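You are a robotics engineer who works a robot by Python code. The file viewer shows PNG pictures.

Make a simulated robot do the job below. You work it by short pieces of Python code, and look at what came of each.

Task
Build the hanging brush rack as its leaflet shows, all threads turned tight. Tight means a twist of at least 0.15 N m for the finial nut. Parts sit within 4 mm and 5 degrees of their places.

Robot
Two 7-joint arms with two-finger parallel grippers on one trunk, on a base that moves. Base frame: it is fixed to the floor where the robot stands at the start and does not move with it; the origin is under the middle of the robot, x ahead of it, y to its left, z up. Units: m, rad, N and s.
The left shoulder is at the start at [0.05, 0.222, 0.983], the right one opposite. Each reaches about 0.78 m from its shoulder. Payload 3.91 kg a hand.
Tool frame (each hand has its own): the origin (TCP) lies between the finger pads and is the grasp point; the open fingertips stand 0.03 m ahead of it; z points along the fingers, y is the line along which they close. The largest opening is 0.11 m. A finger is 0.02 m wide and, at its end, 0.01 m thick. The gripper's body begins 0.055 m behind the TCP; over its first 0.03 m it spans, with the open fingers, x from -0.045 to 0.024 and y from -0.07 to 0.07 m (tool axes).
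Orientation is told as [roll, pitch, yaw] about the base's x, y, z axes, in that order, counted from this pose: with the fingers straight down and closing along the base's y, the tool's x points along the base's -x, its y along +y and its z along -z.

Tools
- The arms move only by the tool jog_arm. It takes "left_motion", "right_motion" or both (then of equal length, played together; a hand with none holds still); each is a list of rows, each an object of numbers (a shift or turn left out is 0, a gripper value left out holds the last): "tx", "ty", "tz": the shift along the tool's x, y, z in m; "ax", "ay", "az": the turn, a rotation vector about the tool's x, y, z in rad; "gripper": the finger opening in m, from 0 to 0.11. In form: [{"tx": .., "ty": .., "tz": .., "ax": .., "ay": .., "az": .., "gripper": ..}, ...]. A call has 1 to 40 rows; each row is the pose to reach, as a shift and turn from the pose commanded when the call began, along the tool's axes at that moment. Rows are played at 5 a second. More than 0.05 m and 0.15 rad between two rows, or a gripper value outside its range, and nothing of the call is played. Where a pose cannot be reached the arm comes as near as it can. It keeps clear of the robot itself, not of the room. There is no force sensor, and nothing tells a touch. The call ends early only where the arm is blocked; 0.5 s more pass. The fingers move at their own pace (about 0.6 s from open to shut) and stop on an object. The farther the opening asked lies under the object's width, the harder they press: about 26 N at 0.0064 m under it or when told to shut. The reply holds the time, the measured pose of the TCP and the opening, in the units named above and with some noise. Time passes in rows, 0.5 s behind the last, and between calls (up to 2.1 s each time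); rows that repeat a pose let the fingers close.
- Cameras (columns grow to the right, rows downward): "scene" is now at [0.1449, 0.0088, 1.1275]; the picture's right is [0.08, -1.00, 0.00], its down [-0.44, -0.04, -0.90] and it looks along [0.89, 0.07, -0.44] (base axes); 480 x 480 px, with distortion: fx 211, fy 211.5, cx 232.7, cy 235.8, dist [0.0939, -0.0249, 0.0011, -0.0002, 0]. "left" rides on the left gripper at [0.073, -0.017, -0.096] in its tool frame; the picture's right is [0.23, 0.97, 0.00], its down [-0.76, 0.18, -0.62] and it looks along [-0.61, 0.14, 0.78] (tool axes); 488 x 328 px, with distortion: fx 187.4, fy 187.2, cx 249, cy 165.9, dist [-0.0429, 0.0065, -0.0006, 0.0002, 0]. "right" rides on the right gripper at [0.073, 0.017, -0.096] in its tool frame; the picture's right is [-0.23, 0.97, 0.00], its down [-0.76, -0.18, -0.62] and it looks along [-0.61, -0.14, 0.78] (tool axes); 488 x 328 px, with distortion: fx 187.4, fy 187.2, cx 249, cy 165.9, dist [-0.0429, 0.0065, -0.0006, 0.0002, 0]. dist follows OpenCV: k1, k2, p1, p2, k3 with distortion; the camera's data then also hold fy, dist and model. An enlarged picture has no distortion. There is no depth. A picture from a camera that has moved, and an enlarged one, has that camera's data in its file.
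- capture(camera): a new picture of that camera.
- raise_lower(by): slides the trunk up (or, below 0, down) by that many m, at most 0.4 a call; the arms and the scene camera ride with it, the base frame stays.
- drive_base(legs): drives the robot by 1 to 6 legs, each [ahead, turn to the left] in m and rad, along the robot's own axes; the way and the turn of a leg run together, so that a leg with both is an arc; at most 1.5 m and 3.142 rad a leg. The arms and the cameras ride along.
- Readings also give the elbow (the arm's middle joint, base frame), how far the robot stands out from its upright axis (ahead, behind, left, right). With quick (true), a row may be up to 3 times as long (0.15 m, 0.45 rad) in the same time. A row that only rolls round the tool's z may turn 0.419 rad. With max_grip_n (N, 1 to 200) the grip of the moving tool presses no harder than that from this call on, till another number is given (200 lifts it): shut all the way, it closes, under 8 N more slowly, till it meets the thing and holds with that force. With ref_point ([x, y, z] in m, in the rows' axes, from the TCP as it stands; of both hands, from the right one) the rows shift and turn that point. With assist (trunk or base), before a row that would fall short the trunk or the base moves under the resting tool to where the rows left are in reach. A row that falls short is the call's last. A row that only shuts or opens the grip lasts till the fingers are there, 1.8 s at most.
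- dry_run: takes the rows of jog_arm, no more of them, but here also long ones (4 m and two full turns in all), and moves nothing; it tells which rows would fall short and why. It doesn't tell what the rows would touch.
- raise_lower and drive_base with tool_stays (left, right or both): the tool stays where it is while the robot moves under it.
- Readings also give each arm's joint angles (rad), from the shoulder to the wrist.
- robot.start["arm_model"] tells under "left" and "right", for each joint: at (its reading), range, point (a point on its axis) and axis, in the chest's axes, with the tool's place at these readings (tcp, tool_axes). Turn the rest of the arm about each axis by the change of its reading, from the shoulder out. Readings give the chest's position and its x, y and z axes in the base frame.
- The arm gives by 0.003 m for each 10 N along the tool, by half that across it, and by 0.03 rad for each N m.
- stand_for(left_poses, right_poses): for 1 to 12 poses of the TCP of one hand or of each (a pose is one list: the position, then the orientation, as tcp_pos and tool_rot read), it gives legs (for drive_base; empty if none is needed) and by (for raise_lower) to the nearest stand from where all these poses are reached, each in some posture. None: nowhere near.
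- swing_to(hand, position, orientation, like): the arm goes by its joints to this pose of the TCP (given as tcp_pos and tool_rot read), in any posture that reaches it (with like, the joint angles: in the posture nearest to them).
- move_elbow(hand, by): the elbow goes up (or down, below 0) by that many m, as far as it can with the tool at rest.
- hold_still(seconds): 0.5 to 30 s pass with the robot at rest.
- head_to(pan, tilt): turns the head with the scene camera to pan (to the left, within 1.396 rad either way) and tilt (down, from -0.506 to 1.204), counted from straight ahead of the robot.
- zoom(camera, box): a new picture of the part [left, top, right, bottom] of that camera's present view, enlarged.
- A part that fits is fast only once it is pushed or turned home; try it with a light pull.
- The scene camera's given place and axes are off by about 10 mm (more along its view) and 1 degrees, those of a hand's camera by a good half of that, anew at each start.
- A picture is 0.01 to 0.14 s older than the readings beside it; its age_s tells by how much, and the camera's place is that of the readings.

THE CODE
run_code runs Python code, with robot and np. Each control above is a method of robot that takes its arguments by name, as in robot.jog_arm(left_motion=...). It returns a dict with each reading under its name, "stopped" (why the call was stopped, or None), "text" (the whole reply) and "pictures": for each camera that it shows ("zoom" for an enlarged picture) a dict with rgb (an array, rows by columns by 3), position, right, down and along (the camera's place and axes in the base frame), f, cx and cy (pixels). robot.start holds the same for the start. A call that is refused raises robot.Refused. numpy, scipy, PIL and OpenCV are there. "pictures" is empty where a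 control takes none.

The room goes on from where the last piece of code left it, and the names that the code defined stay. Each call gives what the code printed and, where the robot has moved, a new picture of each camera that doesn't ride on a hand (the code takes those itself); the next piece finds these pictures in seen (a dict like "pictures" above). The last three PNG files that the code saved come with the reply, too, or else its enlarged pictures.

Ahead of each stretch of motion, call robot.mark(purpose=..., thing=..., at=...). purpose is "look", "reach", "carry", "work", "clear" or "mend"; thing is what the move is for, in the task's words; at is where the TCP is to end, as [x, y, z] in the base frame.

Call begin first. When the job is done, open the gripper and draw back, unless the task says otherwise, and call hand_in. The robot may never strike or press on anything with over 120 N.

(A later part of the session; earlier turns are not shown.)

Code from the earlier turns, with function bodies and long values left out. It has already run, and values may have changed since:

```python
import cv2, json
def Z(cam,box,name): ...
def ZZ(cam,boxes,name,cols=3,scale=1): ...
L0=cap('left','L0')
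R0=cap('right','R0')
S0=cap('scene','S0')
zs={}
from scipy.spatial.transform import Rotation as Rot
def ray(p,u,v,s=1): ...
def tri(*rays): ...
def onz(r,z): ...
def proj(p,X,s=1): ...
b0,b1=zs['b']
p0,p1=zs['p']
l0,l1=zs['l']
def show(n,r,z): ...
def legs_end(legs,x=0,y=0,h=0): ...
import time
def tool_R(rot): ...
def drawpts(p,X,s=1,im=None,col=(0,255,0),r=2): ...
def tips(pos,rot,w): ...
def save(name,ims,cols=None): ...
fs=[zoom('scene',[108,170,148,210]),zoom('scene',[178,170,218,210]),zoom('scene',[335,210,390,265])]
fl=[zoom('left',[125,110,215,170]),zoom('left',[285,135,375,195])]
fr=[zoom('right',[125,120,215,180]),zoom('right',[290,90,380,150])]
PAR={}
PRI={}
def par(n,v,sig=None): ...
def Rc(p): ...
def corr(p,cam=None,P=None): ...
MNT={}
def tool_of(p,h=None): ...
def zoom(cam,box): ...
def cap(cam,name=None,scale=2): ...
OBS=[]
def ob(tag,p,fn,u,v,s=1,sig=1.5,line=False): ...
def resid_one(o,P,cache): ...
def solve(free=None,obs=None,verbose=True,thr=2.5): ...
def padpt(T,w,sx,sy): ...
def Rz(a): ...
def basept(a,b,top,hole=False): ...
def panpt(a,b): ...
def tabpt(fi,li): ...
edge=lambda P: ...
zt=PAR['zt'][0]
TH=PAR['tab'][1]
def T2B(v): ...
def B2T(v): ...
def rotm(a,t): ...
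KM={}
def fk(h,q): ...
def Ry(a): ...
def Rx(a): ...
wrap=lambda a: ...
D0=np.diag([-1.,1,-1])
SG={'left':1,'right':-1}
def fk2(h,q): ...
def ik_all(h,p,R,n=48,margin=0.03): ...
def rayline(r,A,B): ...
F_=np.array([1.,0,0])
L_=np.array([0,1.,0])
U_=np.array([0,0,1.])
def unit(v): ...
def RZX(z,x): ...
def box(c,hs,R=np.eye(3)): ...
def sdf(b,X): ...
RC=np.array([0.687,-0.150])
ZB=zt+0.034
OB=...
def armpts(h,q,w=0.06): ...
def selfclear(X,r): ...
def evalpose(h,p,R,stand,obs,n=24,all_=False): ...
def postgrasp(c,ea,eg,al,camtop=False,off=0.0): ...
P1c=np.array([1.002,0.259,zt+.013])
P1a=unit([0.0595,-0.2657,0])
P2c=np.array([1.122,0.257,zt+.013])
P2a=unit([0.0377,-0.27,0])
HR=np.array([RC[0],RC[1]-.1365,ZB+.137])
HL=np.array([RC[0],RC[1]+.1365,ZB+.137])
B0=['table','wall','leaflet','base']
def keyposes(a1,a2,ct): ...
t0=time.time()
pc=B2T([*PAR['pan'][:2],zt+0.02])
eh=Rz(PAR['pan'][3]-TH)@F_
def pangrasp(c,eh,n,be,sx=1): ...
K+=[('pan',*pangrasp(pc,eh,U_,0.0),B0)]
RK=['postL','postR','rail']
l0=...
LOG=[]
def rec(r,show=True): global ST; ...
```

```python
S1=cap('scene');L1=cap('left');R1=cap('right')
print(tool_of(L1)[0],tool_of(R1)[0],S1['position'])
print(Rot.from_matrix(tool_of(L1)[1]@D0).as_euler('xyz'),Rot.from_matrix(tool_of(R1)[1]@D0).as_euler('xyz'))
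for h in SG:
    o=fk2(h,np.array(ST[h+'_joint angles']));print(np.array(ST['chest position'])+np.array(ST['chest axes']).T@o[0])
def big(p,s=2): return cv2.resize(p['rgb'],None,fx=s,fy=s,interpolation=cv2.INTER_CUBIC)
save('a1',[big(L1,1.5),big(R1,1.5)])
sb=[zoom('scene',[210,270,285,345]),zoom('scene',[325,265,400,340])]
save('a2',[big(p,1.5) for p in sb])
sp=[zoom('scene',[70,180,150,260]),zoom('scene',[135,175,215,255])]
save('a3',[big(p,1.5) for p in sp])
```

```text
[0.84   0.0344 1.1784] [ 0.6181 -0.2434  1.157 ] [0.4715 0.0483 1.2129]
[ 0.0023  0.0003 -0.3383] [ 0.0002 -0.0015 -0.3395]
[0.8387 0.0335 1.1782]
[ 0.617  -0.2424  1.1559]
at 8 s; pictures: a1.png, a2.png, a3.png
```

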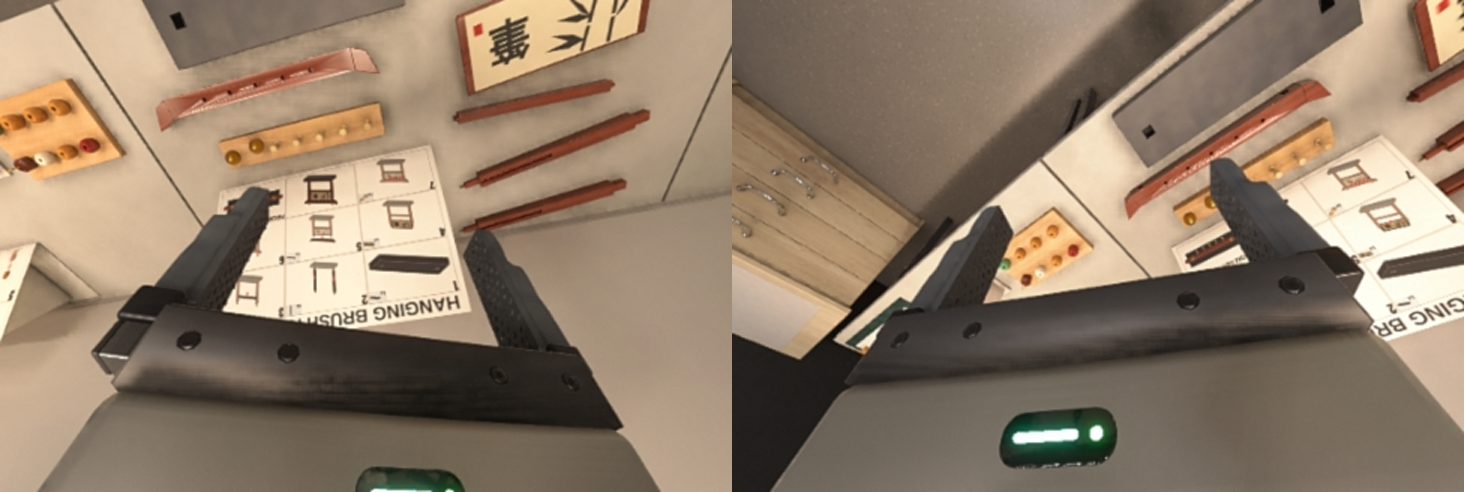

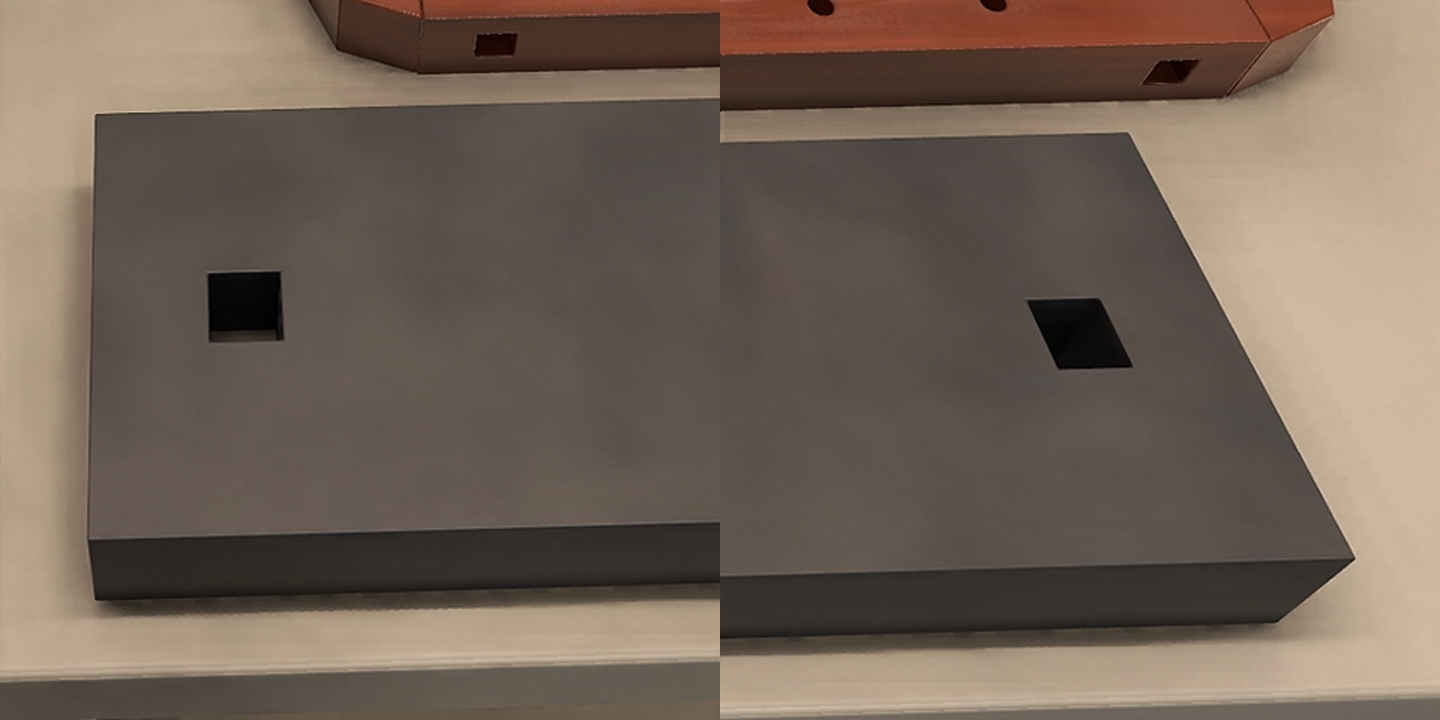

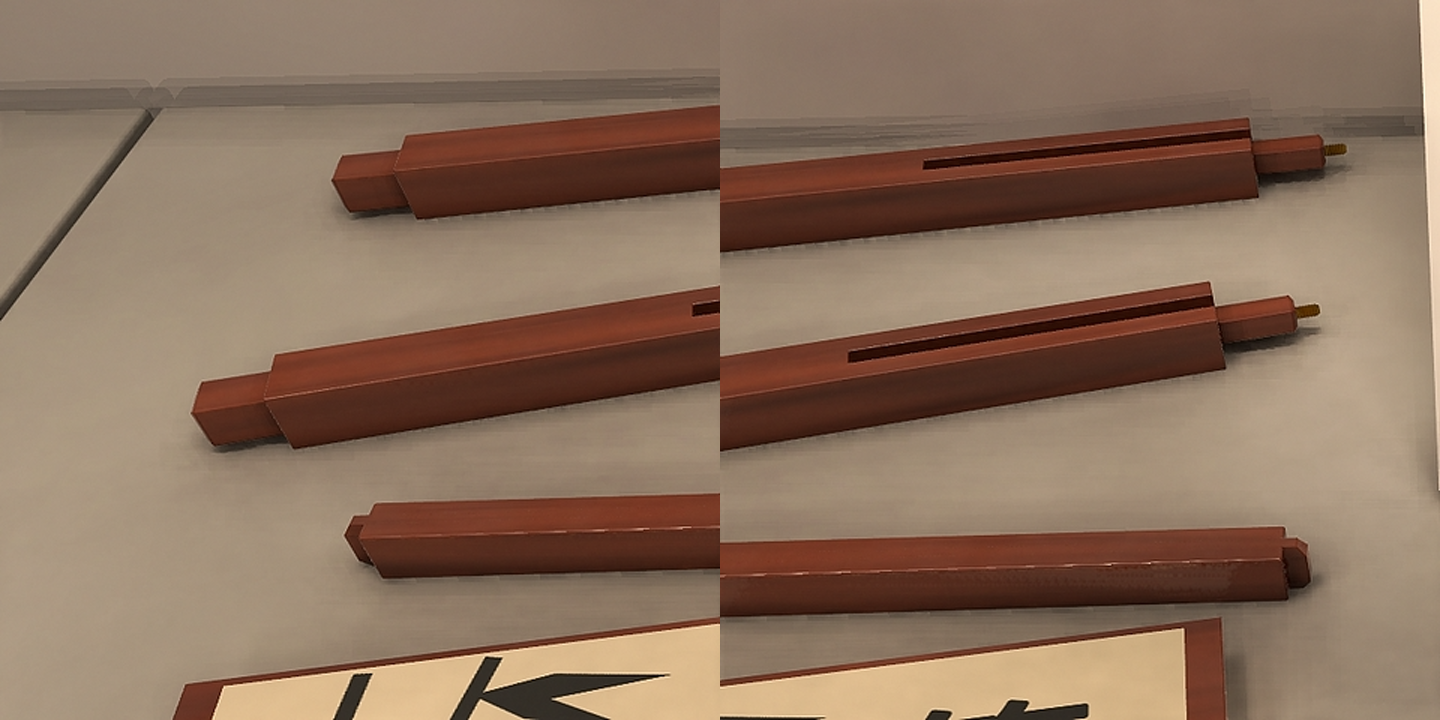

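```python
from scipy.ndimage import map_coordinates, gaussian_filter
MOM={}
def avgpose(Ts,w=None):
    return np.average([t for t,R in Ts],0,w),Rot.from_matrix([R for t,R in Ts]).mean(w).as_matrix()
def moment(name,pics,stt):
    m={'pics':pics,'st':stt}
    Rch=np.array(stt['chest axes']).T;U,_,V=np.linalg.svd(Rch);Rch=U@V
    for h in SG:
        o=fk2(h,np.array(stt[h+'_joint angles']))
        Ts=[(np.array(stt[h+'_tcp_pos']),tool_R(stt[h+'_tool_rot'])),tool_of(pics[h],h),(np.array(stt['chest position'])+Rch@o[0],Rch@o[1])]
        m[h]=avgpose(Ts,[1,0.6,0.7]); m['w'+h]=stt[h+'_width']
        par(name+h,np.zeros(6),[.0005]*3+[.0008]*3)
    m['scene']=(np.array(pics['scene']['position']),Rc(pics['scene']));par(name+'scene',np.zeros(6),[.0009]*3+[.0012]*3)
    for p in pics.values(): p['m']=name
    MOM[name]=m; return name
def snap(name):
    global CUR
    CUR=moment(name,{c:cap(c) for c in('scene','left','right')},ST); return CUR
def rv(w):
    t=np.sqrt(w@w)
    return np.eye(3) if t<1e-12 else rotm(w/t,t)
def tpose(m,h,P=None):
    P=P or PAR;t,R=MOM[m][h];e=P[m+h];return t+e[:3],rv(e[3:])@R
def corr(p,cam=None,P=None):
    P=P or PAR;cam=p['cam'];c=P[cam];t,R=tpose(p['m'],cam,P)
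    if cam!='scene': t,R=t+R@MNT[cam][0],R@MNT[cam][1]
    q=dict(p);q['position']=t+R@c[:3];q['right'],q['down'],q['along']=(R@rv(c[3:])).T
    return q
def zoom(cam,box):
    p=robot.zoom(camera=cam,box=[float(b) for b in box])['pictures']['zoom'];p['cam']=cam;p['m']=CUR;return p
def zoomat(cam,X,size=None,pad=8):
    full=MOM[CUR]['pics'][cam];H,W=full['rgb'].shape[:2];uv=proj(corr(full),X)
    c=(uv.min(0)+uv.max(0))/2;e=uv.max(0)-uv.min(0)+2*pad
    w=max(e[0],e[1]*W/H,size or 0);w=min(w,W-1);h=w*H/W
    l=np.clip(c[0]-w/2,0,W-w);t=np.clip(c[1]-h/2,0,H-h)
    return zoom(cam,[l,t,l+w,t+h])
moment('m0',{'scene':S0,'left':L0,'right':R0},dict(robot.start));CUR=moment('m1',{'scene':S1,'left':L1,'right':R1},ST)
for p in zs['b']+zs['p']+fs+zs['l']+fl+fr: p['m']='m0'
for p in sb+sp: p['m']='m1'
# ---- objects
BE=[(a,b) for a in range(8) for b in range(a+1,8) if bin(a^b).count('1')==1]
BS=np.array([[(i>>2&1)*2-1,(i>>1&1)*2-1,(i&1)*2-1] for i in range(8)],float)
def boxedges(c,hs):
    V=np.array(c)+BS*np.array(hs);return [(V[a],V[b]) for a,b in BE]
def rect(c,u,v):
    c,u,v=map(np.array,(c,u,v));V=[c-u-v,c+u-v,c+u+v,c-u+v];return [(V[i],V[(i+1)%4]) for i in range(4)]
par('based',[0.052,0.1716,0.0339,0.1365,0.0095],0.01)
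def g_base(P):
    a,b,h,s_,r=P['based'];B=[((0,0,h/2),(a,b,h/2))]
    return B,boxedges(*B[0])+rect((0,s_,h),(r,0,0),(0,r,0))+rect((0,-s_,h),(r,0,0),(0,r,0))
# post frame: z along the post (0 at lower shoulder), x = groove normal
par('postd',[0.013,0.274,0.009,0.025,0.006,0.028,0.0035,0.133],[.003,.01,.003,.005,.003,.005,.002,.02])
def g_post(P):
    w,L,tb,lb,tt,lt,gw,gl=P['postd'];B=[((0,0,L/2),(w,w,L/2)),((0,0,-lb/2),(tb,tb,lb/2)),((0,0,L+lt/2),(tt,tt,lt/2))]
    E=boxedges(*B[0])
    E+=[(np.array([sx*tb,sy*tb,-lb+.002]),np.array([sx*tb,sy*tb,0])) for sx in(-1,1) for sy in(-1,1)]
    E+=[(np.array([sx*tt,sy*tt,L]),np.array([sx*tt,sy*tt,L+lt-.002])) for sx in(-1,1) for sy in(-1,1)]
    E+=rect((0,0,-lb),(tb-.0012,0,0),(0,tb-.0012,0))+rect((0,0,L+lt),(tt-.0012,0,0),(0,tt-.0012,0))
    r=rect((w,0,L-gl/2),(0,gw,0),(0,0,gl/2));E+=[r[0],r[1],r[3]]
    return B,E
par('raild',[0.009,0.123,0.011,0.003,0.008],[.003,.01,.004,.002,.003])
def g_rail(P):
    a,b,h,t,l=P['raild'];B=[((0,0,0),(a,b,h)),((0,0,0),(t,b+l,h-.001))]
    return B,boxedges(*B[0])
# panel frame: x = back normal, y = left, z = up (as it stands in the rack)
par('pand',[0.0505,0.1195,0.003,0.131,0.054,0.0],[.01,.01,.001,.01,.01,.003])
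def g_pan(P):
    ph,pw,t,b,h,o=P['pand'];B=[((0,0,0),(t,b,h))];A=np.array
    E=rect((-t,0,o),(0,pw,0),(0,0,ph))+[(A([-t,-b,h]),A([-t,b,h]))]+[(A([-t,s_*b,-h+.005]),A([-t,s_*b,h])) for s_ in(-1,1)]
    return B,E
GEO={'base':g_base,'post1':g_post,'post2':g_post,'rail':g_rail,'pan':g_pan}
LIE_POST=np.stack([U_,np.cross(-L_,U_),-L_],1); LIE_PAN=np.stack([-U_,L_,F_],1)
def flat(n,zf,R0=np.eye(3)): return lambda P,m:(np.array([P[n][0],P[n][1],P['zt'][0]+zf(P)]),Rz(P[n][2])@R0)
par('post1',[0.929,0.485,0.318],.1);par('post2',[1.059,0.4985,0.237],.1);par('rail',[0.882,0.30,0.107],.1);par('pan',[0.7765,0.306,0.237,0.0165],.1)
POSE={'base':flat('base',lambda P:0),'post1':flat('post1',lambda P:P['postd'][0],LIE_POST),'post2':flat('post2',lambda P:P['postd'][0],LIE_POST),
      'rail':flat('rail',lambda P:P['raild'][2]),'pan':flat('pan',lambda P:P['pan'][3],LIE_PAN)}
def wedges(n,P,m,pose=None):
    t,R=(pose or POSE[n])(P,m);return np.array(GEO[n](P)[1])@R.T+t
def occluders(m):
    out=[]
    for n in POSE:
        t,R=POSE[n](PAR,m)
        out+=[(t+R@np.array(c),np.array(hs)-0.0004,R) for c,hs in GEO[n](PAR)[0]]
    for h in SG:
        t,R=tpose(m,h);w=MOM[m]['w'+h]/2
        for c,hs in [((0,s_*(w+.005),.015),(.0115,.0065,.0165)) for s_ in(-1,1)]+[((0,s_*(w+.007),-.028),(.0125,.009,.03)) for s_ in(-1,1)]+[((-.01,0,-.078),(.035,.06,.025)),((0,0,-.16),(.04,.04,.07))]:
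            out.append((t+R@np.array(c),np.array(hs),R))
    return out
def visible(o,X,occ):
    ok=np.ones(len(X),bool)
    for c,hs,R in occ:
        a=(o-c)@R;d=(X-o)@R;d[np.abs(d)<1e-9]=1e-9
        t1=(-hs-a)/d;t2=(hs-a)/d;tn=np.minimum(t1,t2).max(1);tf=np.maximum(t1,t2).min(1)
        ok&=~((tn<tf)&(tn<1)&(tn>0))
    return ok
def findedges(p,n,rng=6,step=9,thr=3.0,sel=None):
    c=corr(p);m=p['m'];E=wedges(n,PAR,m);occ=occluders(m);H,W=p['rgb'].shape[:2]
    if 'sm' not in p: p['sm']=gaussian_filter(p['rgb'].astype(np.float32),(0.7,0.7,0))
    I=[];UV=[];FR=[]
    for i,(A,B) in enumerate(E):
        if sel is not None and i not in sel: continue
        fr_=np.linspace(0,1,400);X=A+(B-A)*fr_[:,None];uv=proj(c,X)
        ok=((X-c['position'])@c['along']>0.02)&(uv[:,0]>4)&(uv[:,0]<W-5)&(uv[:,1]>4)&(uv[:,1]<H-5)
        if ok.sum()<3: continue
        ok[ok]=visible(c['position'],X[ok],occ)
        ids=np.where(ok)[0]
        if len(ids)<3: continue
        ln=np.linalg.norm(uv[ids[0]]-uv[ids[-1]])
        if ln<9: continue
        tg=(uv[ids[-1]]-uv[ids[0]])/ln;nr=np.array([-tg[1],tg[0]]);k=int(np.clip(ln/step,2,14))
        for j in ids[((np.arange(k)+0.8)/(k+0.6)*len(ids)).astype(int)]:
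            ss=np.arange(-rng-1,rng+1.01,0.5);tt=np.arange(-2,2.1,1)
            Q=uv[j]+ss[:,None,None]*nr+tt[None,:,None]*tg
            v=np.stack([map_coordinates(p['sm'][...,ch_],[Q[...,1],Q[...,0]],order=1,mode='nearest').mean(1) for ch_ in range(3)],1)
            g=np.linalg.norm(v[2:]-v[:-2],axis=1);s2=ss[1:-1]
            pk=np.where((g[1:-1]>g[:-2])&(g[1:-1]>=g[2:])&(g[1:-1]>thr))[0]+1
            if not len(pk): continue
            b=pk[np.argmax(np.sqrt(g[pk])*np.exp(-0.5*(s2[pk]/(0.8*rng))**2))]
            lo,hi=max(b-2,0),min(b+3,len(g));ww=np.maximum(g[lo:hi]-0.6*g[b],0);off=(ww*s2[lo:hi]).sum()/ww.sum()
            I.append(i);UV.append(uv[j]+off*nr);FR.append(fr_[j])
    if not I: return None
    I=np.array(I);cnt=np.bincount(I)[I]
    return dict(tag=n+'@'+p['cam']+m,p=p,obj=n,pose=POSE[n],I=I,uv=np.array(UV),fr=np.array(FR),sig=0.6*np.sqrt(np.maximum(cnt/3,1)),edge=True)
def resid_one(o,P,cache):
    k=id(o['p'])
    if k not in cache: cache[k]=corr(o['p'],P=P)
    c=cache[k]
    if o.get('edge'):
        kk=(o['obj'],id(o['pose']),o['p']['m'])
        if kk not in cache: cache[kk]=wedges(o['obj'],P,o['p']['m'],o['pose'])
        E=cache[kk][o['I']];D=E[:,1]-E[:,0];X=E[:,0]+D*o['fr'][:,None]
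        a=proj(c,X);d=proj(c,X+D*1e-3)-a;d/=np.linalg.norm(d,axis=1)[:,None];e=o['uv']-a
        return e[:,0]*d[:,1]-e[:,1]*d[:,0]
    uv=proj(c,o['fn'](P))
    if o['line']:
        d=uv[1]-uv[0];d/=np.linalg.norm(d);e=np.atleast_2d(o['uv'])-uv[0]
        return e[:,0]*d[1]-e[:,1]*d[0]
    return uv[0]-o['uv']
class Trk(dict):
    def __getitem__(s_,k): s_.used.add(k);return dict.__getitem__(s_,k)
def solve(free=None,obs=None,verbose=True,iters=12):
    obs=OBS if obs is None else obs
    dep=[]
    for o in obs:
        T=Trk(PAR);T.used=set();resid_one(o,T,{});dep.append(T.used)
    used=set().union(*dep);free=[n for n in(free or PAR) if n in used]
    idx=np.cumsum([0]+[len(PAR[n]) for n in free])
    for it in range(iters):
        c={};rs=[resid_one(o,PAR,c)/o['sig'] for o in obs];off=np.cumsum([0]+[len(r) for r in rs]);r=np.concatenate(rs)
        J=np.zeros((len(r),idx[-1]))
        for n,a in zip(free,idx):
            for j in range(len(PAR[n])):
                P=dict(PAR);P[n]=PAR[n].copy();P[n][j]+=1e-6;c={}
                for k,o in enumerate(obs):
                    if n in dep[k]: J[off[k]:off[k+1],a+j]=(resid_one(o,P,c)/o['sig']-rs[k])/1e-6
        x=np.concatenate([PAR[n] for n in free]);x0=np.concatenate([PRI[n][0] for n in free]);pw=1/np.concatenate([PRI[n][1] for n in free])**2
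        dx=np.zeros_like(x)
        for k in range(8):
            rr=r+J@dx; w_=np.ones_like(r) if (k==0 and it==0) else 1/(1+(rr/1.5)**2)
            Hh=J.T@(J*w_[:,None])+np.diag(pw);dx=-np.linalg.solve(Hh,J.T@(w_*r)+pw*(x-x0))
        for n,a,b in zip(free,idx,idx[1:]): PAR[n]=PAR[n]+dx[a:b]
        if np.abs(dx).max()<5e-5: break
    sd=np.sqrt(np.diag(np.linalg.inv(Hh)))
    if verbose:
        print('n',len(r),'med|r|',np.median(np.abs(rr)).round(2),'outl',(np.abs(rr)>3).mean().round(2))
        for n,a,b in zip(free,idx,idx[1:]):
            if (verbose is True and not n[0]=='m') or (verbose is not True and n in verbose): print(n,PAR[n],'+-',sd[a:b])
def overlay(p,names=None,s=1.5,obs=()):
    im=big(p,s);c=corr(p);occ=occluders(p['m'])
    for n in names or POSE:
        for A,B in wedges(n,PAR,p['m']):
            k=int(np.clip(np.linalg.norm(A-B)/0.002,3,150));X=A+(B-A)*np.linspace(0,1,k)[:,None]
            X=X[((X-c['position'])@c['along']>0.02)]
            if len(X): X=X[visible(c['position'],X,occ)]
            if len(X):
                for u,v in proj(c,X,s):
                    if 0<=u<im.shape[1]-1 and 0<=v<im.shape[0]-1: cv2.circle(im,(int(u*16),int(v*16)),10,(0,255,0),-1,cv2.LINE_AA,4)
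    return im
OBS=[]
def padpt(m,h,sx,sy):
    def fn(P):
        t,R=tpose(m,h,P);return t+R@np.array([sx*P['pad'][0],sy*(MOM[m]['w'+h]/2+P['pad'][1]),P['pad'][2]])
    return fn
for p,h,sx,sy,u,v,s_ in[(fl[0],'left',1,-1,445,137,1.5),(fl[0],'left',-1,-1,447,306,1.5),(fl[1],'left',1,1,264,145,1.5),(fl[1],'left',-1,1,187,286,1.5),
  (fr[0],'right',1,-1,436,141,1.5),(fr[0],'right',-1,-1,516,292,1.5),(fr[1],'right',1,1,229,149,1.5),(fr[1],'right',-1,1,227,335,1.5),
  (fs[0],'left',1,1,241,369,1),(fs[0],'left',-1,1,306,332,1),(fs[1],'left',1,-1,201,383,1),(fs[2],'right',1,1,285,386,1)]:
    ob('pad',p,padpt('m0',h,sx,sy),u,v,s_,2.0)
PADOBS=list(OBS)
def objpt(n,m,f): 
    ps=POSE[n]
    def fn(P):
        t,R=ps(P,m);return t+R@np.array(f(P))
    return fn
bp=lambda a,b,top,m:objpt('base',m,lambda P:[a*P['based'][0],b*P['based'][1],top*P['based'][2]])
for p,a,b,t,u,v in[(sb[0],-1,1,1,88,540),(sb[0],1,1,1,96,114),(sb[0],-1,1,0,95,600),(sb[1],-1,-1,1,635,559),(sb[1],1,-1,1,408,133),(sb[1],-1,-1,0,557,622),
   (b1,-1,-1,1,605,397),(b0,-1,1,1,62,367),(b0,1,1,1,76,184),(b1,1,-1,1,452,211),(l0,-1,-1,1,52,114),(l0,1,1,1,682,310)]:
    ob('b',p,bp(a,b,t,p['m']),u,v,1.5,1.5)
pp=lambda n,sx,sy,top,m:objpt(n,m,lambda P:[sx*P['postd'][0],sy*P['postd'][0],top*P['postd'][1]])
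for p,n,sx,sy,t,u,v in[(sp[0],'post1',-1,-1,0,293,448),(sp[0],'post1',1,1,0,275,354),(sp[1],'post1',-1,-1,1,505,368),(sp[1],'post1',1,1,1,491,282),
   (sp[0],'post2',-1,-1,0,417,218),(sp[0],'post2',1,1,0,406,135),(sp[1],'post2',-1,-1,1,538,197),(sp[1],'post2',1,1,1,529,118),
   (p0,'post1',-1,-1,0,226,371),(p1,'post1',-1,-1,1,468,292),(p0,'post2',-1,-1,0,348,233),(p1,'post2',-1,-1,1,504,189)]:
    ob('p',p,pp(n,sx,sy*(1 if LIE_POST[0,1]>0 else -1),t,p['m']),u,v,1.5,1.5)
rp=lambda a,b,c,m:objpt('rail',m,lambda P:np.array([a,b,c])*P['raild'][:3])
for p,a,b,c,u,v in[(sp[0],-1,1,-1,382,577),(sp[0],1,1,1,373,504),(sp[1],-1,-1,-1,568,600),(sp[1],1,-1,1,564,527),(p0,-1,1,-1,315,447),(p1,-1,-1,-1,527,430)]:
    ob('r',p,rp(a,b,c,p['m']),u,v,1.5,1.5)
qp=lambda b,c,m:objpt('pan',m,lambda P:[-P['pand'][2],b*P['pand'][1],c*P['pand'][0]+P['pand'][5]])
for p,b,c,u,v in[(p1,-1,-1,430,568),(l1,-1,-1,194,187),(p1,-1,1,426,418),(l1,-1,1,203,310),(p0,1,1,173,479),(l1,1,1,597,303),(p0,1,-1,75,646),(sp[1],-1,1,464,629),(sp[0],1,1,222,686)]:
    ob('q',p,qp(b,c,p['m']),u,v,1.5,1.5)
solve()
lz=[zoomat('left',wedges('post1',PAR,'m1').reshape(-1,3)),zoomat('left',wedges('pan',PAR,'m1').reshape(-1,3)),zoom('left',[85,0,185,67]),zoom('left',[190,0,290,67])]
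rz=[zoom('right',[240,50,340,117]),zoom('right',[340,0,440,67])]
sq=[zoom('scene',[72,235,142,305]),zoom('scene',[130,230,200,300])]
save('a1',[overlay(p) for p in lz],2);save('a2',[overlay(p) for p in rz]);save('a3',[overlay(p) for p in sp])
```

```text
Traceback (most recent call last):
  File "code19", line 198, in <module>
    ob('b',p,bp(a,b,t,p['m']),u,v,1.5,1.5)
                      ~^^^^^
TypeError: 'float' object is not subscriptable
at 8 s; pictures: none, as the robot has not moved
```

```python
b0,b1=zs['b'];p0,p1=zs['p'];lA,lB=zs['l']
OBS=list(PADOBS)
for p,a,b,t,u,v in[(sb[0],-1,1,1,88,540),(sb[0],1,1,1,96,114),(sb[0],-1,1,0,95,600),(sb[1],-1,-1,1,635,559),(sb[1],1,-1,1,408,133),(sb[1],-1,-1,0,557,622),
   (b1,-1,-1,1,605,397),(b0,-1,1,1,62,367),(b0,1,1,1,76,184),(b1,1,-1,1,452,211),(lA,-1,-1,1,52,114),(lA,1,1,1,682,310)]:
    ob('b',p,bp(a,b,t,p['m']),u,v,1.5,1.5)
pp=lambda n,sx,sy,top,m:objpt(n,m,lambda P:[sx*P['postd'][0],sy*P['postd'][0],top*P['postd'][1]])
for p,n,sx,sy,t,u,v in[(sp[0],'post1',-1,-1,0,293,448),(sp[0],'post1',1,1,0,275,354),(sp[1],'post1',-1,-1,1,505,368),(sp[1],'post1',1,1,1,491,282),
   (sp[0],'post2',-1,-1,0,417,218),(sp[0],'post2',1,1,0,406,135),(sp[1],'post2',-1,-1,1,538,197),(sp[1],'post2',1,1,1,529,118),
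   (p0,'post1',-1,-1,0,226,371),(p1,'post1',-1,-1,1,468,292),(p0,'post2',-1,-1,0,348,233),(p1,'post2',-1,-1,1,504,189)]:
    ob('p',p,pp(n,sx,sy*(1 if LIE_POST[0,1]>0 else -1),t,p['m']),u,v,1.5,1.5)
print(LIE_POST,np.linalg.det(LIE_POST),np.linalg.det(LIE_PAN))
```

```text
[[ 0. -1. -0.]
 [ 0.  0. -1.]
 [ 1.  0. -0.]] 1.0 1.0
at 8 s; pictures: none, as the robot has not moved
```

```python
rp=lambda a,b,c,m:objpt('rail',m,lambda P:np.array([a,b,c])*P['raild'][:3])
for p,a,b,c,u,v in[(sp[0],-1,1,-1,382,577),(sp[0],1,1,1,373,504),(sp[1],-1,-1,-1,568,600),(sp[1],1,-1,1,564,527),(p0,-1,1,-1,315,447),(p1,-1,-1,-1,527,430)]:
    ob('r',p,rp(a,b,c,p['m']),u,v,1.5,1.5)
qp=lambda b,c,m:objpt('pan',m,lambda P:[-P['pand'][2],b*P['pand'][1],c*P['pand'][0]+P['pand'][5]])
for p,b,c,u,v in[(p1,-1,-1,430,568),(lB,-1,-1,194,187),(p1,-1,1,426,418),(lB,-1,1,203,310),(p0,1,1,173,479),(lB,1,1,597,303),(p0,1,-1,75,646),(sp[1],-1,1,464,629),(sp[0],1,1,222,686)]:
    ob('q',p,qp(b,c,p['m']),u,v,1.5,1.5)
solve()
lz=[zoom('left',[360,45,450,105]),zoom('left',[290,70,380,130]),zoom('left',[295,0,385,67]),zoom('left',[85,0,185,67])]
rz=[zoom('right',[240,50,340,117]),zoom('right',[340,0,440,67])]
sq=[zoom('scene',[72,235,142,305]),zoom('scene',[130,230,200,300])]
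save('a1',[overlay(p) for p in lz],2);save('a2',[overlay(p) for p in rz]);save('a3',[overlay(p) for p in sp])
```

```text
n 102 med|r| 0.15 outl 0.0
scene [ 0.0046  0.0019 -0.0179  0.0015  0.0086  0.0142] +- [0.0013 0.0012 0.0011 0.0029 0.0035 0.0019]
left [-0.0002 -0.0058 -0.0068  0.0077 -0.0021  0.0108] +- [0.0006 0.0007 0.0008 0.0036 0.0034 0.0022]
right [ 0.0013  0.0056 -0.0044 -0.0025  0.001  -0.0056] +- [0.0016 0.0014 0.0008 0.0091 0.0089 0.0033]
pad [0.0097 0.0008 0.03  ] +- [0.0001 0.0002 0.0005]
zt [0.7597] +- [0.002]
base [ 0.6938 -0.082   0.0917] +- [0.0022 0.0012 0.0029]
based [0.0518 0.1701 0.0332 0.1365 0.0095] +- [0.0003 0.0008 0.0007 0.01   0.01  ]
pan [0.7725 0.3017 0.2335 0.017 ] +- [0.0042 0.0021 0.0042 0.0016]
pand [ 0.0502  0.1182  0.003   0.131   0.054  -0.    ] +- [0.0006 0.0007 0.001  0.01   0.01   0.003 ]
postd [0.0116 0.2702 0.009  0.025  0.006  0.028  0.0035 0.133 ] +- [0.0002 0.0015 0.003  0.005  0.003  0.005  0.002  0.02  ]
raild [0.007  0.1221 0.0099 0.003  0.008 ] +- [0.0006 0.0007 0.0006 0.002  0.003 ]
post1 [0.9244 0.4787 0.3125] +- [0.0037 0.0031 0.0056]
post2 [1.0541 0.4919 0.2328] +- [0.0045 0.0035 0.0066]
rail [0.8757 0.2959 0.1019] +- [0.0033 0.0022 0.0048]
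at 8 s; pictures: a1.png, a2.png, a3.png
```

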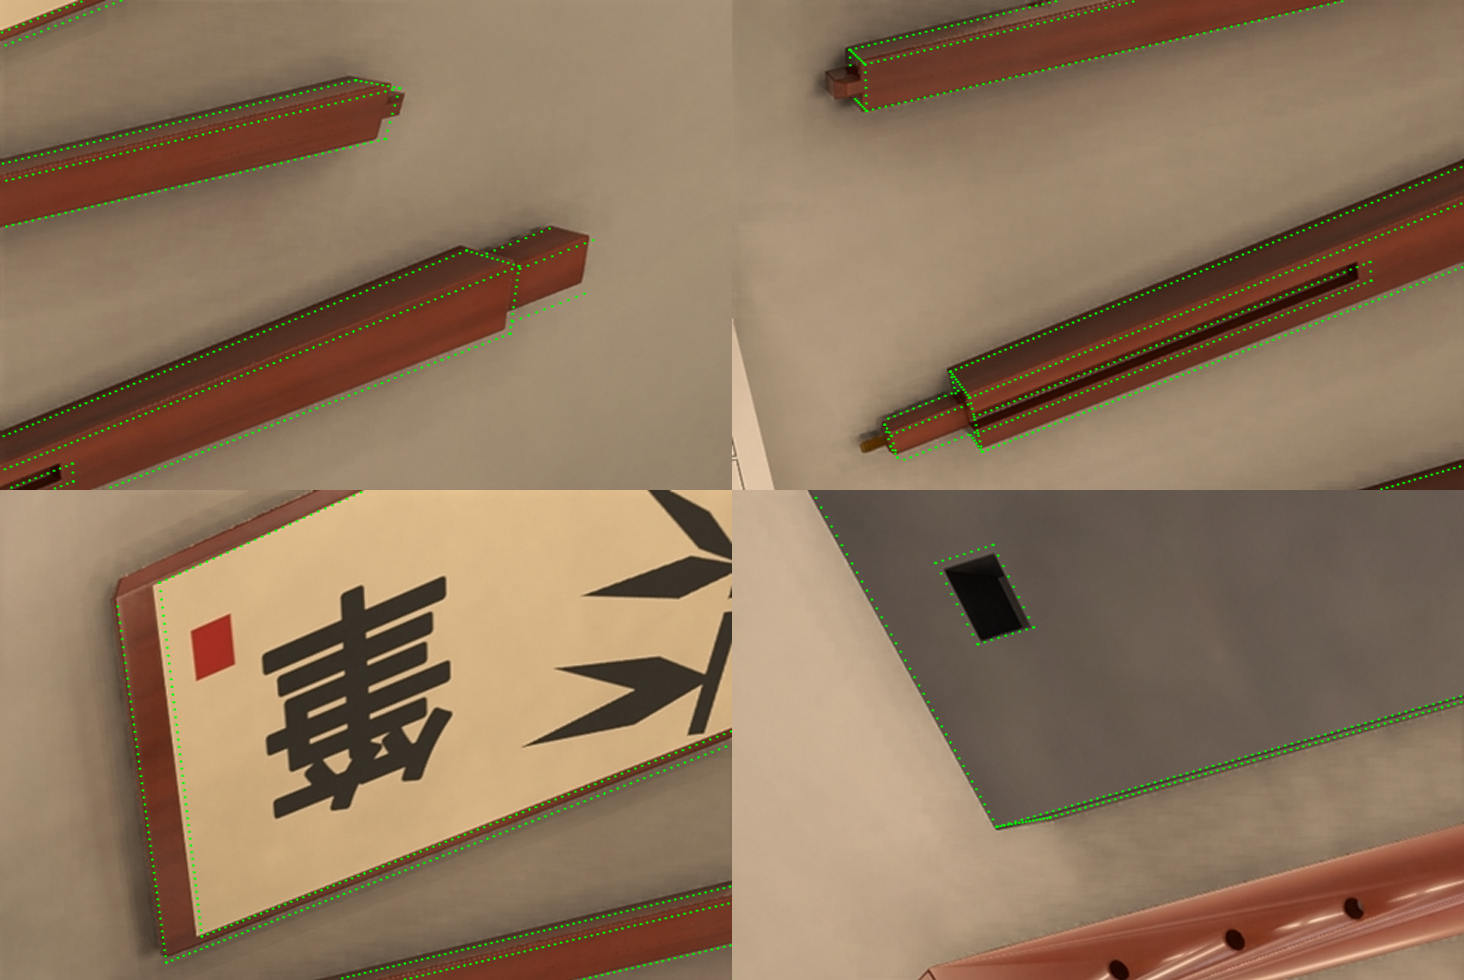

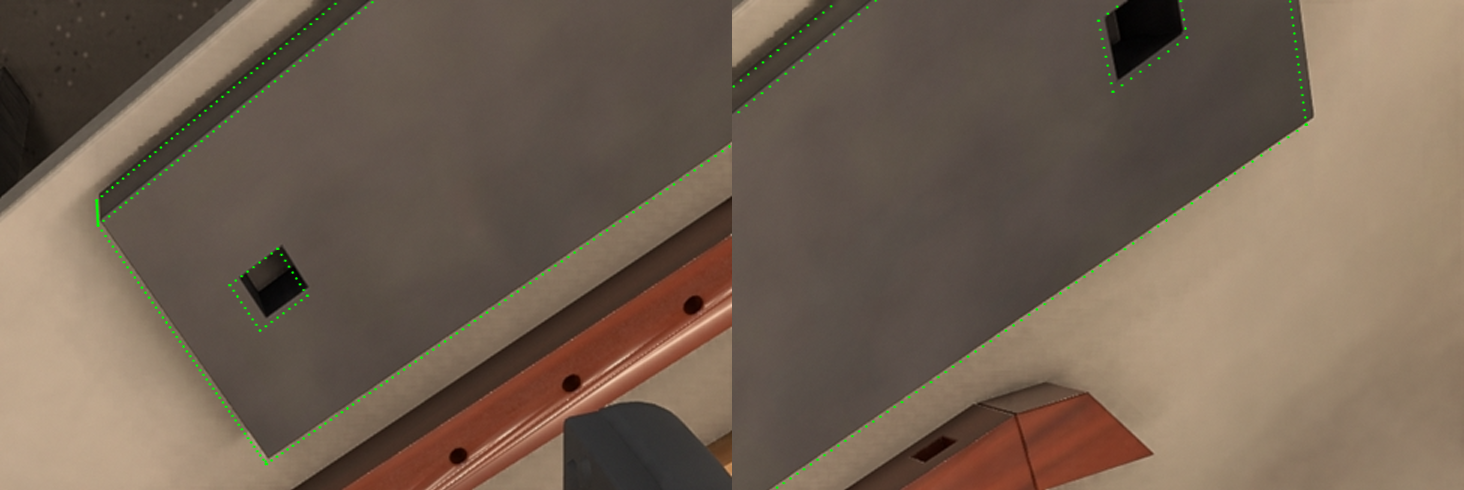

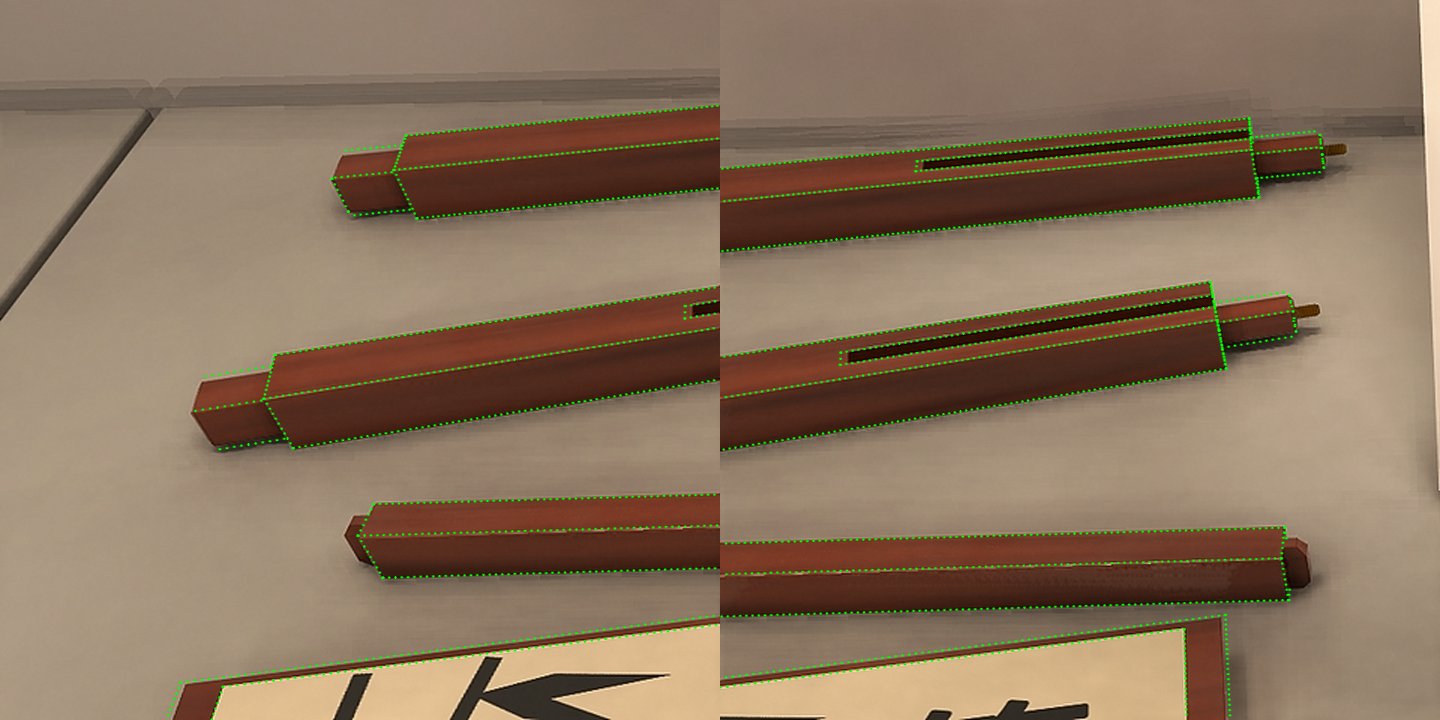

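```python
PAR['based'][3:]=[0.1355,0.008];PAR['postd'][2:]=[0.0078,0.025,0.005,0.028,0.003,0.13];PAR['pand'][3:5]=[0.130,0.0525]
lz+=[zoom('left',[345,105,435,165]),zoom('left',[360,0,450,60])]
PICS=[b0,b1,p0,p1,lA,lB,fl[0]]+sb+sp+lz+rz+sq
def edgeobs(pics,names=None,rng=4,**k):
    out=[]
    for p in pics:
        for n in names or POSE:
            o=findedges(p,n,rng,**k)
            if o and len(o['I'])>=4: out.append(o)
    return out
t0=time.time()
CLICK=OBS[len(PADOBS):]
E=edgeobs(PICS,rng=6);solve(obs=PADOBS+CLICK+E,verbose=[])
E=edgeobs(PICS,rng=3);solve(obs=PADOBS+E,verbose=[])
E=edgeobs(PICS,rng=2);solve(obs=PADOBS+E);E01=E
print(time.time()-t0)
for k in PAR:
    if k[0]=='m':print(k,PAR[k])
save('a1',[overlay(p) for p in lz[:3]+[lz[5]]],2)
fs1=[zoom('scene',[200,55,240,95]),zoom('scene',[280,60,320,100])]
save('a2',[drawpts(corr(p),np.array([padpt('m1','left',a,b)(PAR) for a in(-1,1) for b in(-1,1)]),1.5) for p in fs1])
```

```text
n 2693 med|r| 0.16 outl 0.0
scene [ 0.0045  0.0018 -0.0179 -0.0001  0.0092  0.0141] +- [0.0008 0.0008 0.0009 0.001  0.0013 0.0011]
left [-0.0001 -0.005  -0.0074  0.0117 -0.0022  0.0128] +- [0.0002 0.0004 0.0006 0.001  0.001  0.0011]
right [ 0.0016  0.0053 -0.0049 -0.005  -0.0009 -0.0072] +- [0.0004 0.0005 0.0007 0.0021 0.0018 0.0012]
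pad [0.0097 0.0009 0.0301] +- [0.0001 0.0002 0.0005]
zt [0.7601] +- [0.0007]
base [ 0.6921 -0.0819  0.0918] +- [0.0006 0.0004 0.0012]
based [0.0518 0.17   0.0336 0.135  0.0084] +- [0.0001 0.0002 0.0001 0.0002 0.    ]
pan [0.7708 0.3006 0.2337 0.0169] +- [0.0029 0.0009 0.0013 0.001 ]
pand [0.0499 0.1178 0.003  0.1292 0.0503 0.0003] +- [0.0001 0.0002 0.001  0.0002 0.0029 0.0029]
postd [0.0117 0.2694 0.0078 0.0257 0.0049 0.0272 0.0033 0.1298] +- [0.     0.0004 0.     0.0002 0.     0.0001 0.0001 0.0002]
raild [0.0078 0.1218 0.0096 0.003  0.008 ] +- [0.     0.0002 0.     0.002  0.003 ]
post1 [0.9212 0.4765 0.3127] +- [0.0009 0.0009 0.0013]
post2 [1.05   0.4894 0.2331] +- [0.0011 0.001  0.0014]
rail [0.8736 0.2948 0.1024] +- [0.0008 0.0006 0.0013]
8.733513116836548
m0left [ 0.     -0.0003 -0.      0.001  -0.0007  0.0003]
m0right [ 0.0001  0.      0.0002  0.     -0.     -0.    ]
m0scene [ 0.      0.0001 -0.      0.     -0.0002 -0.0002]
m1left [ 0.0002  0.0004 -0.0003 -0.0007  0.0011 -0.0005]
m1right [-0.0004 -0.0001  0.0002 -0.0001  0.      0.0001]
m1scene [-0.0001 -0.0001  0.0001  0.0001  0.0002  0.0001]
at 8 s; pictures: a1.png, a2.png
```

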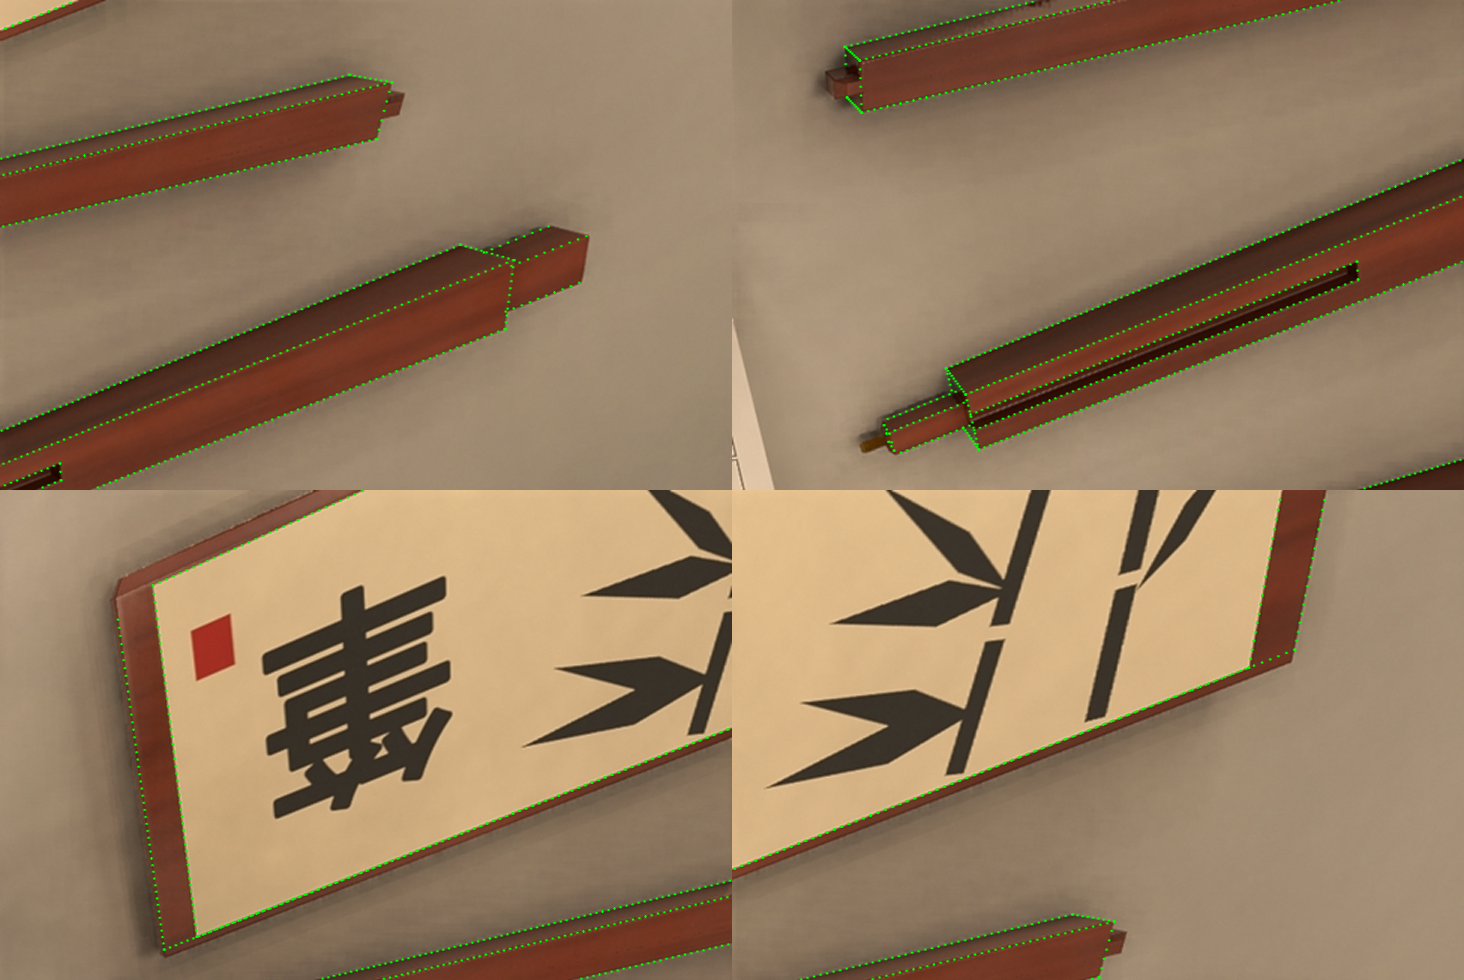

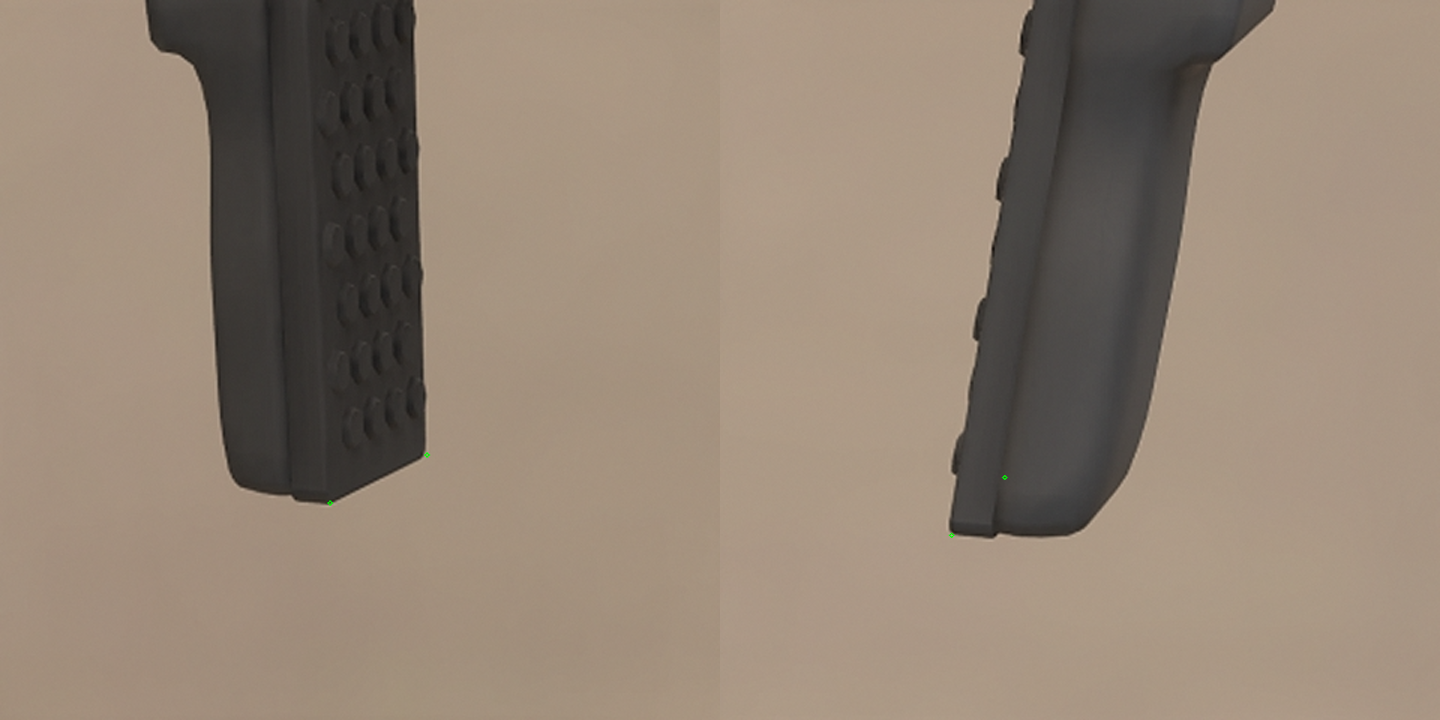

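```python
OBS=list(PADOBS)
ob('pad',fs1[0],padpt('m1','left',1,1),330,503,1.5,2);ob('pad',fs1[0],padpt('m1','left',-1,1),426,455,1.5,2);ob('pad',fs1[1],padpt('m1','left',1,-1),230,534,1.5,2)
PADOBS=list(OBS)
def o2w(n,X,m=None):
    t,R=POSE[n](PAR,m or CUR);return np.array(X)@R.T+t
pz=[zoomat('left',o2w('pan',[[0,-.125,-.053]]),40),zoomat('left',o2w('pan',[[0,-.125,.053]]),40),zoomat('scene',o2w('pan',[[0,-.125,-.053]]),30),zoomat('scene',o2w('pan',[[0,.125,-.053]]),30)]
G=o2w('pan',[[x,y,z] for x in(-.003,.003) for y in(-.129,-.1,.1,.129) for z in(-.055,-.05,.05,.055)])
save('a1',[drawpts(corr(p),G,1.5) for p in pz[:2]]);save('a2',[drawpts(corr(p),G,1.5) for p in pz[2:]])
```

```text
at 8 s; pictures: a1.png, a2.png
```

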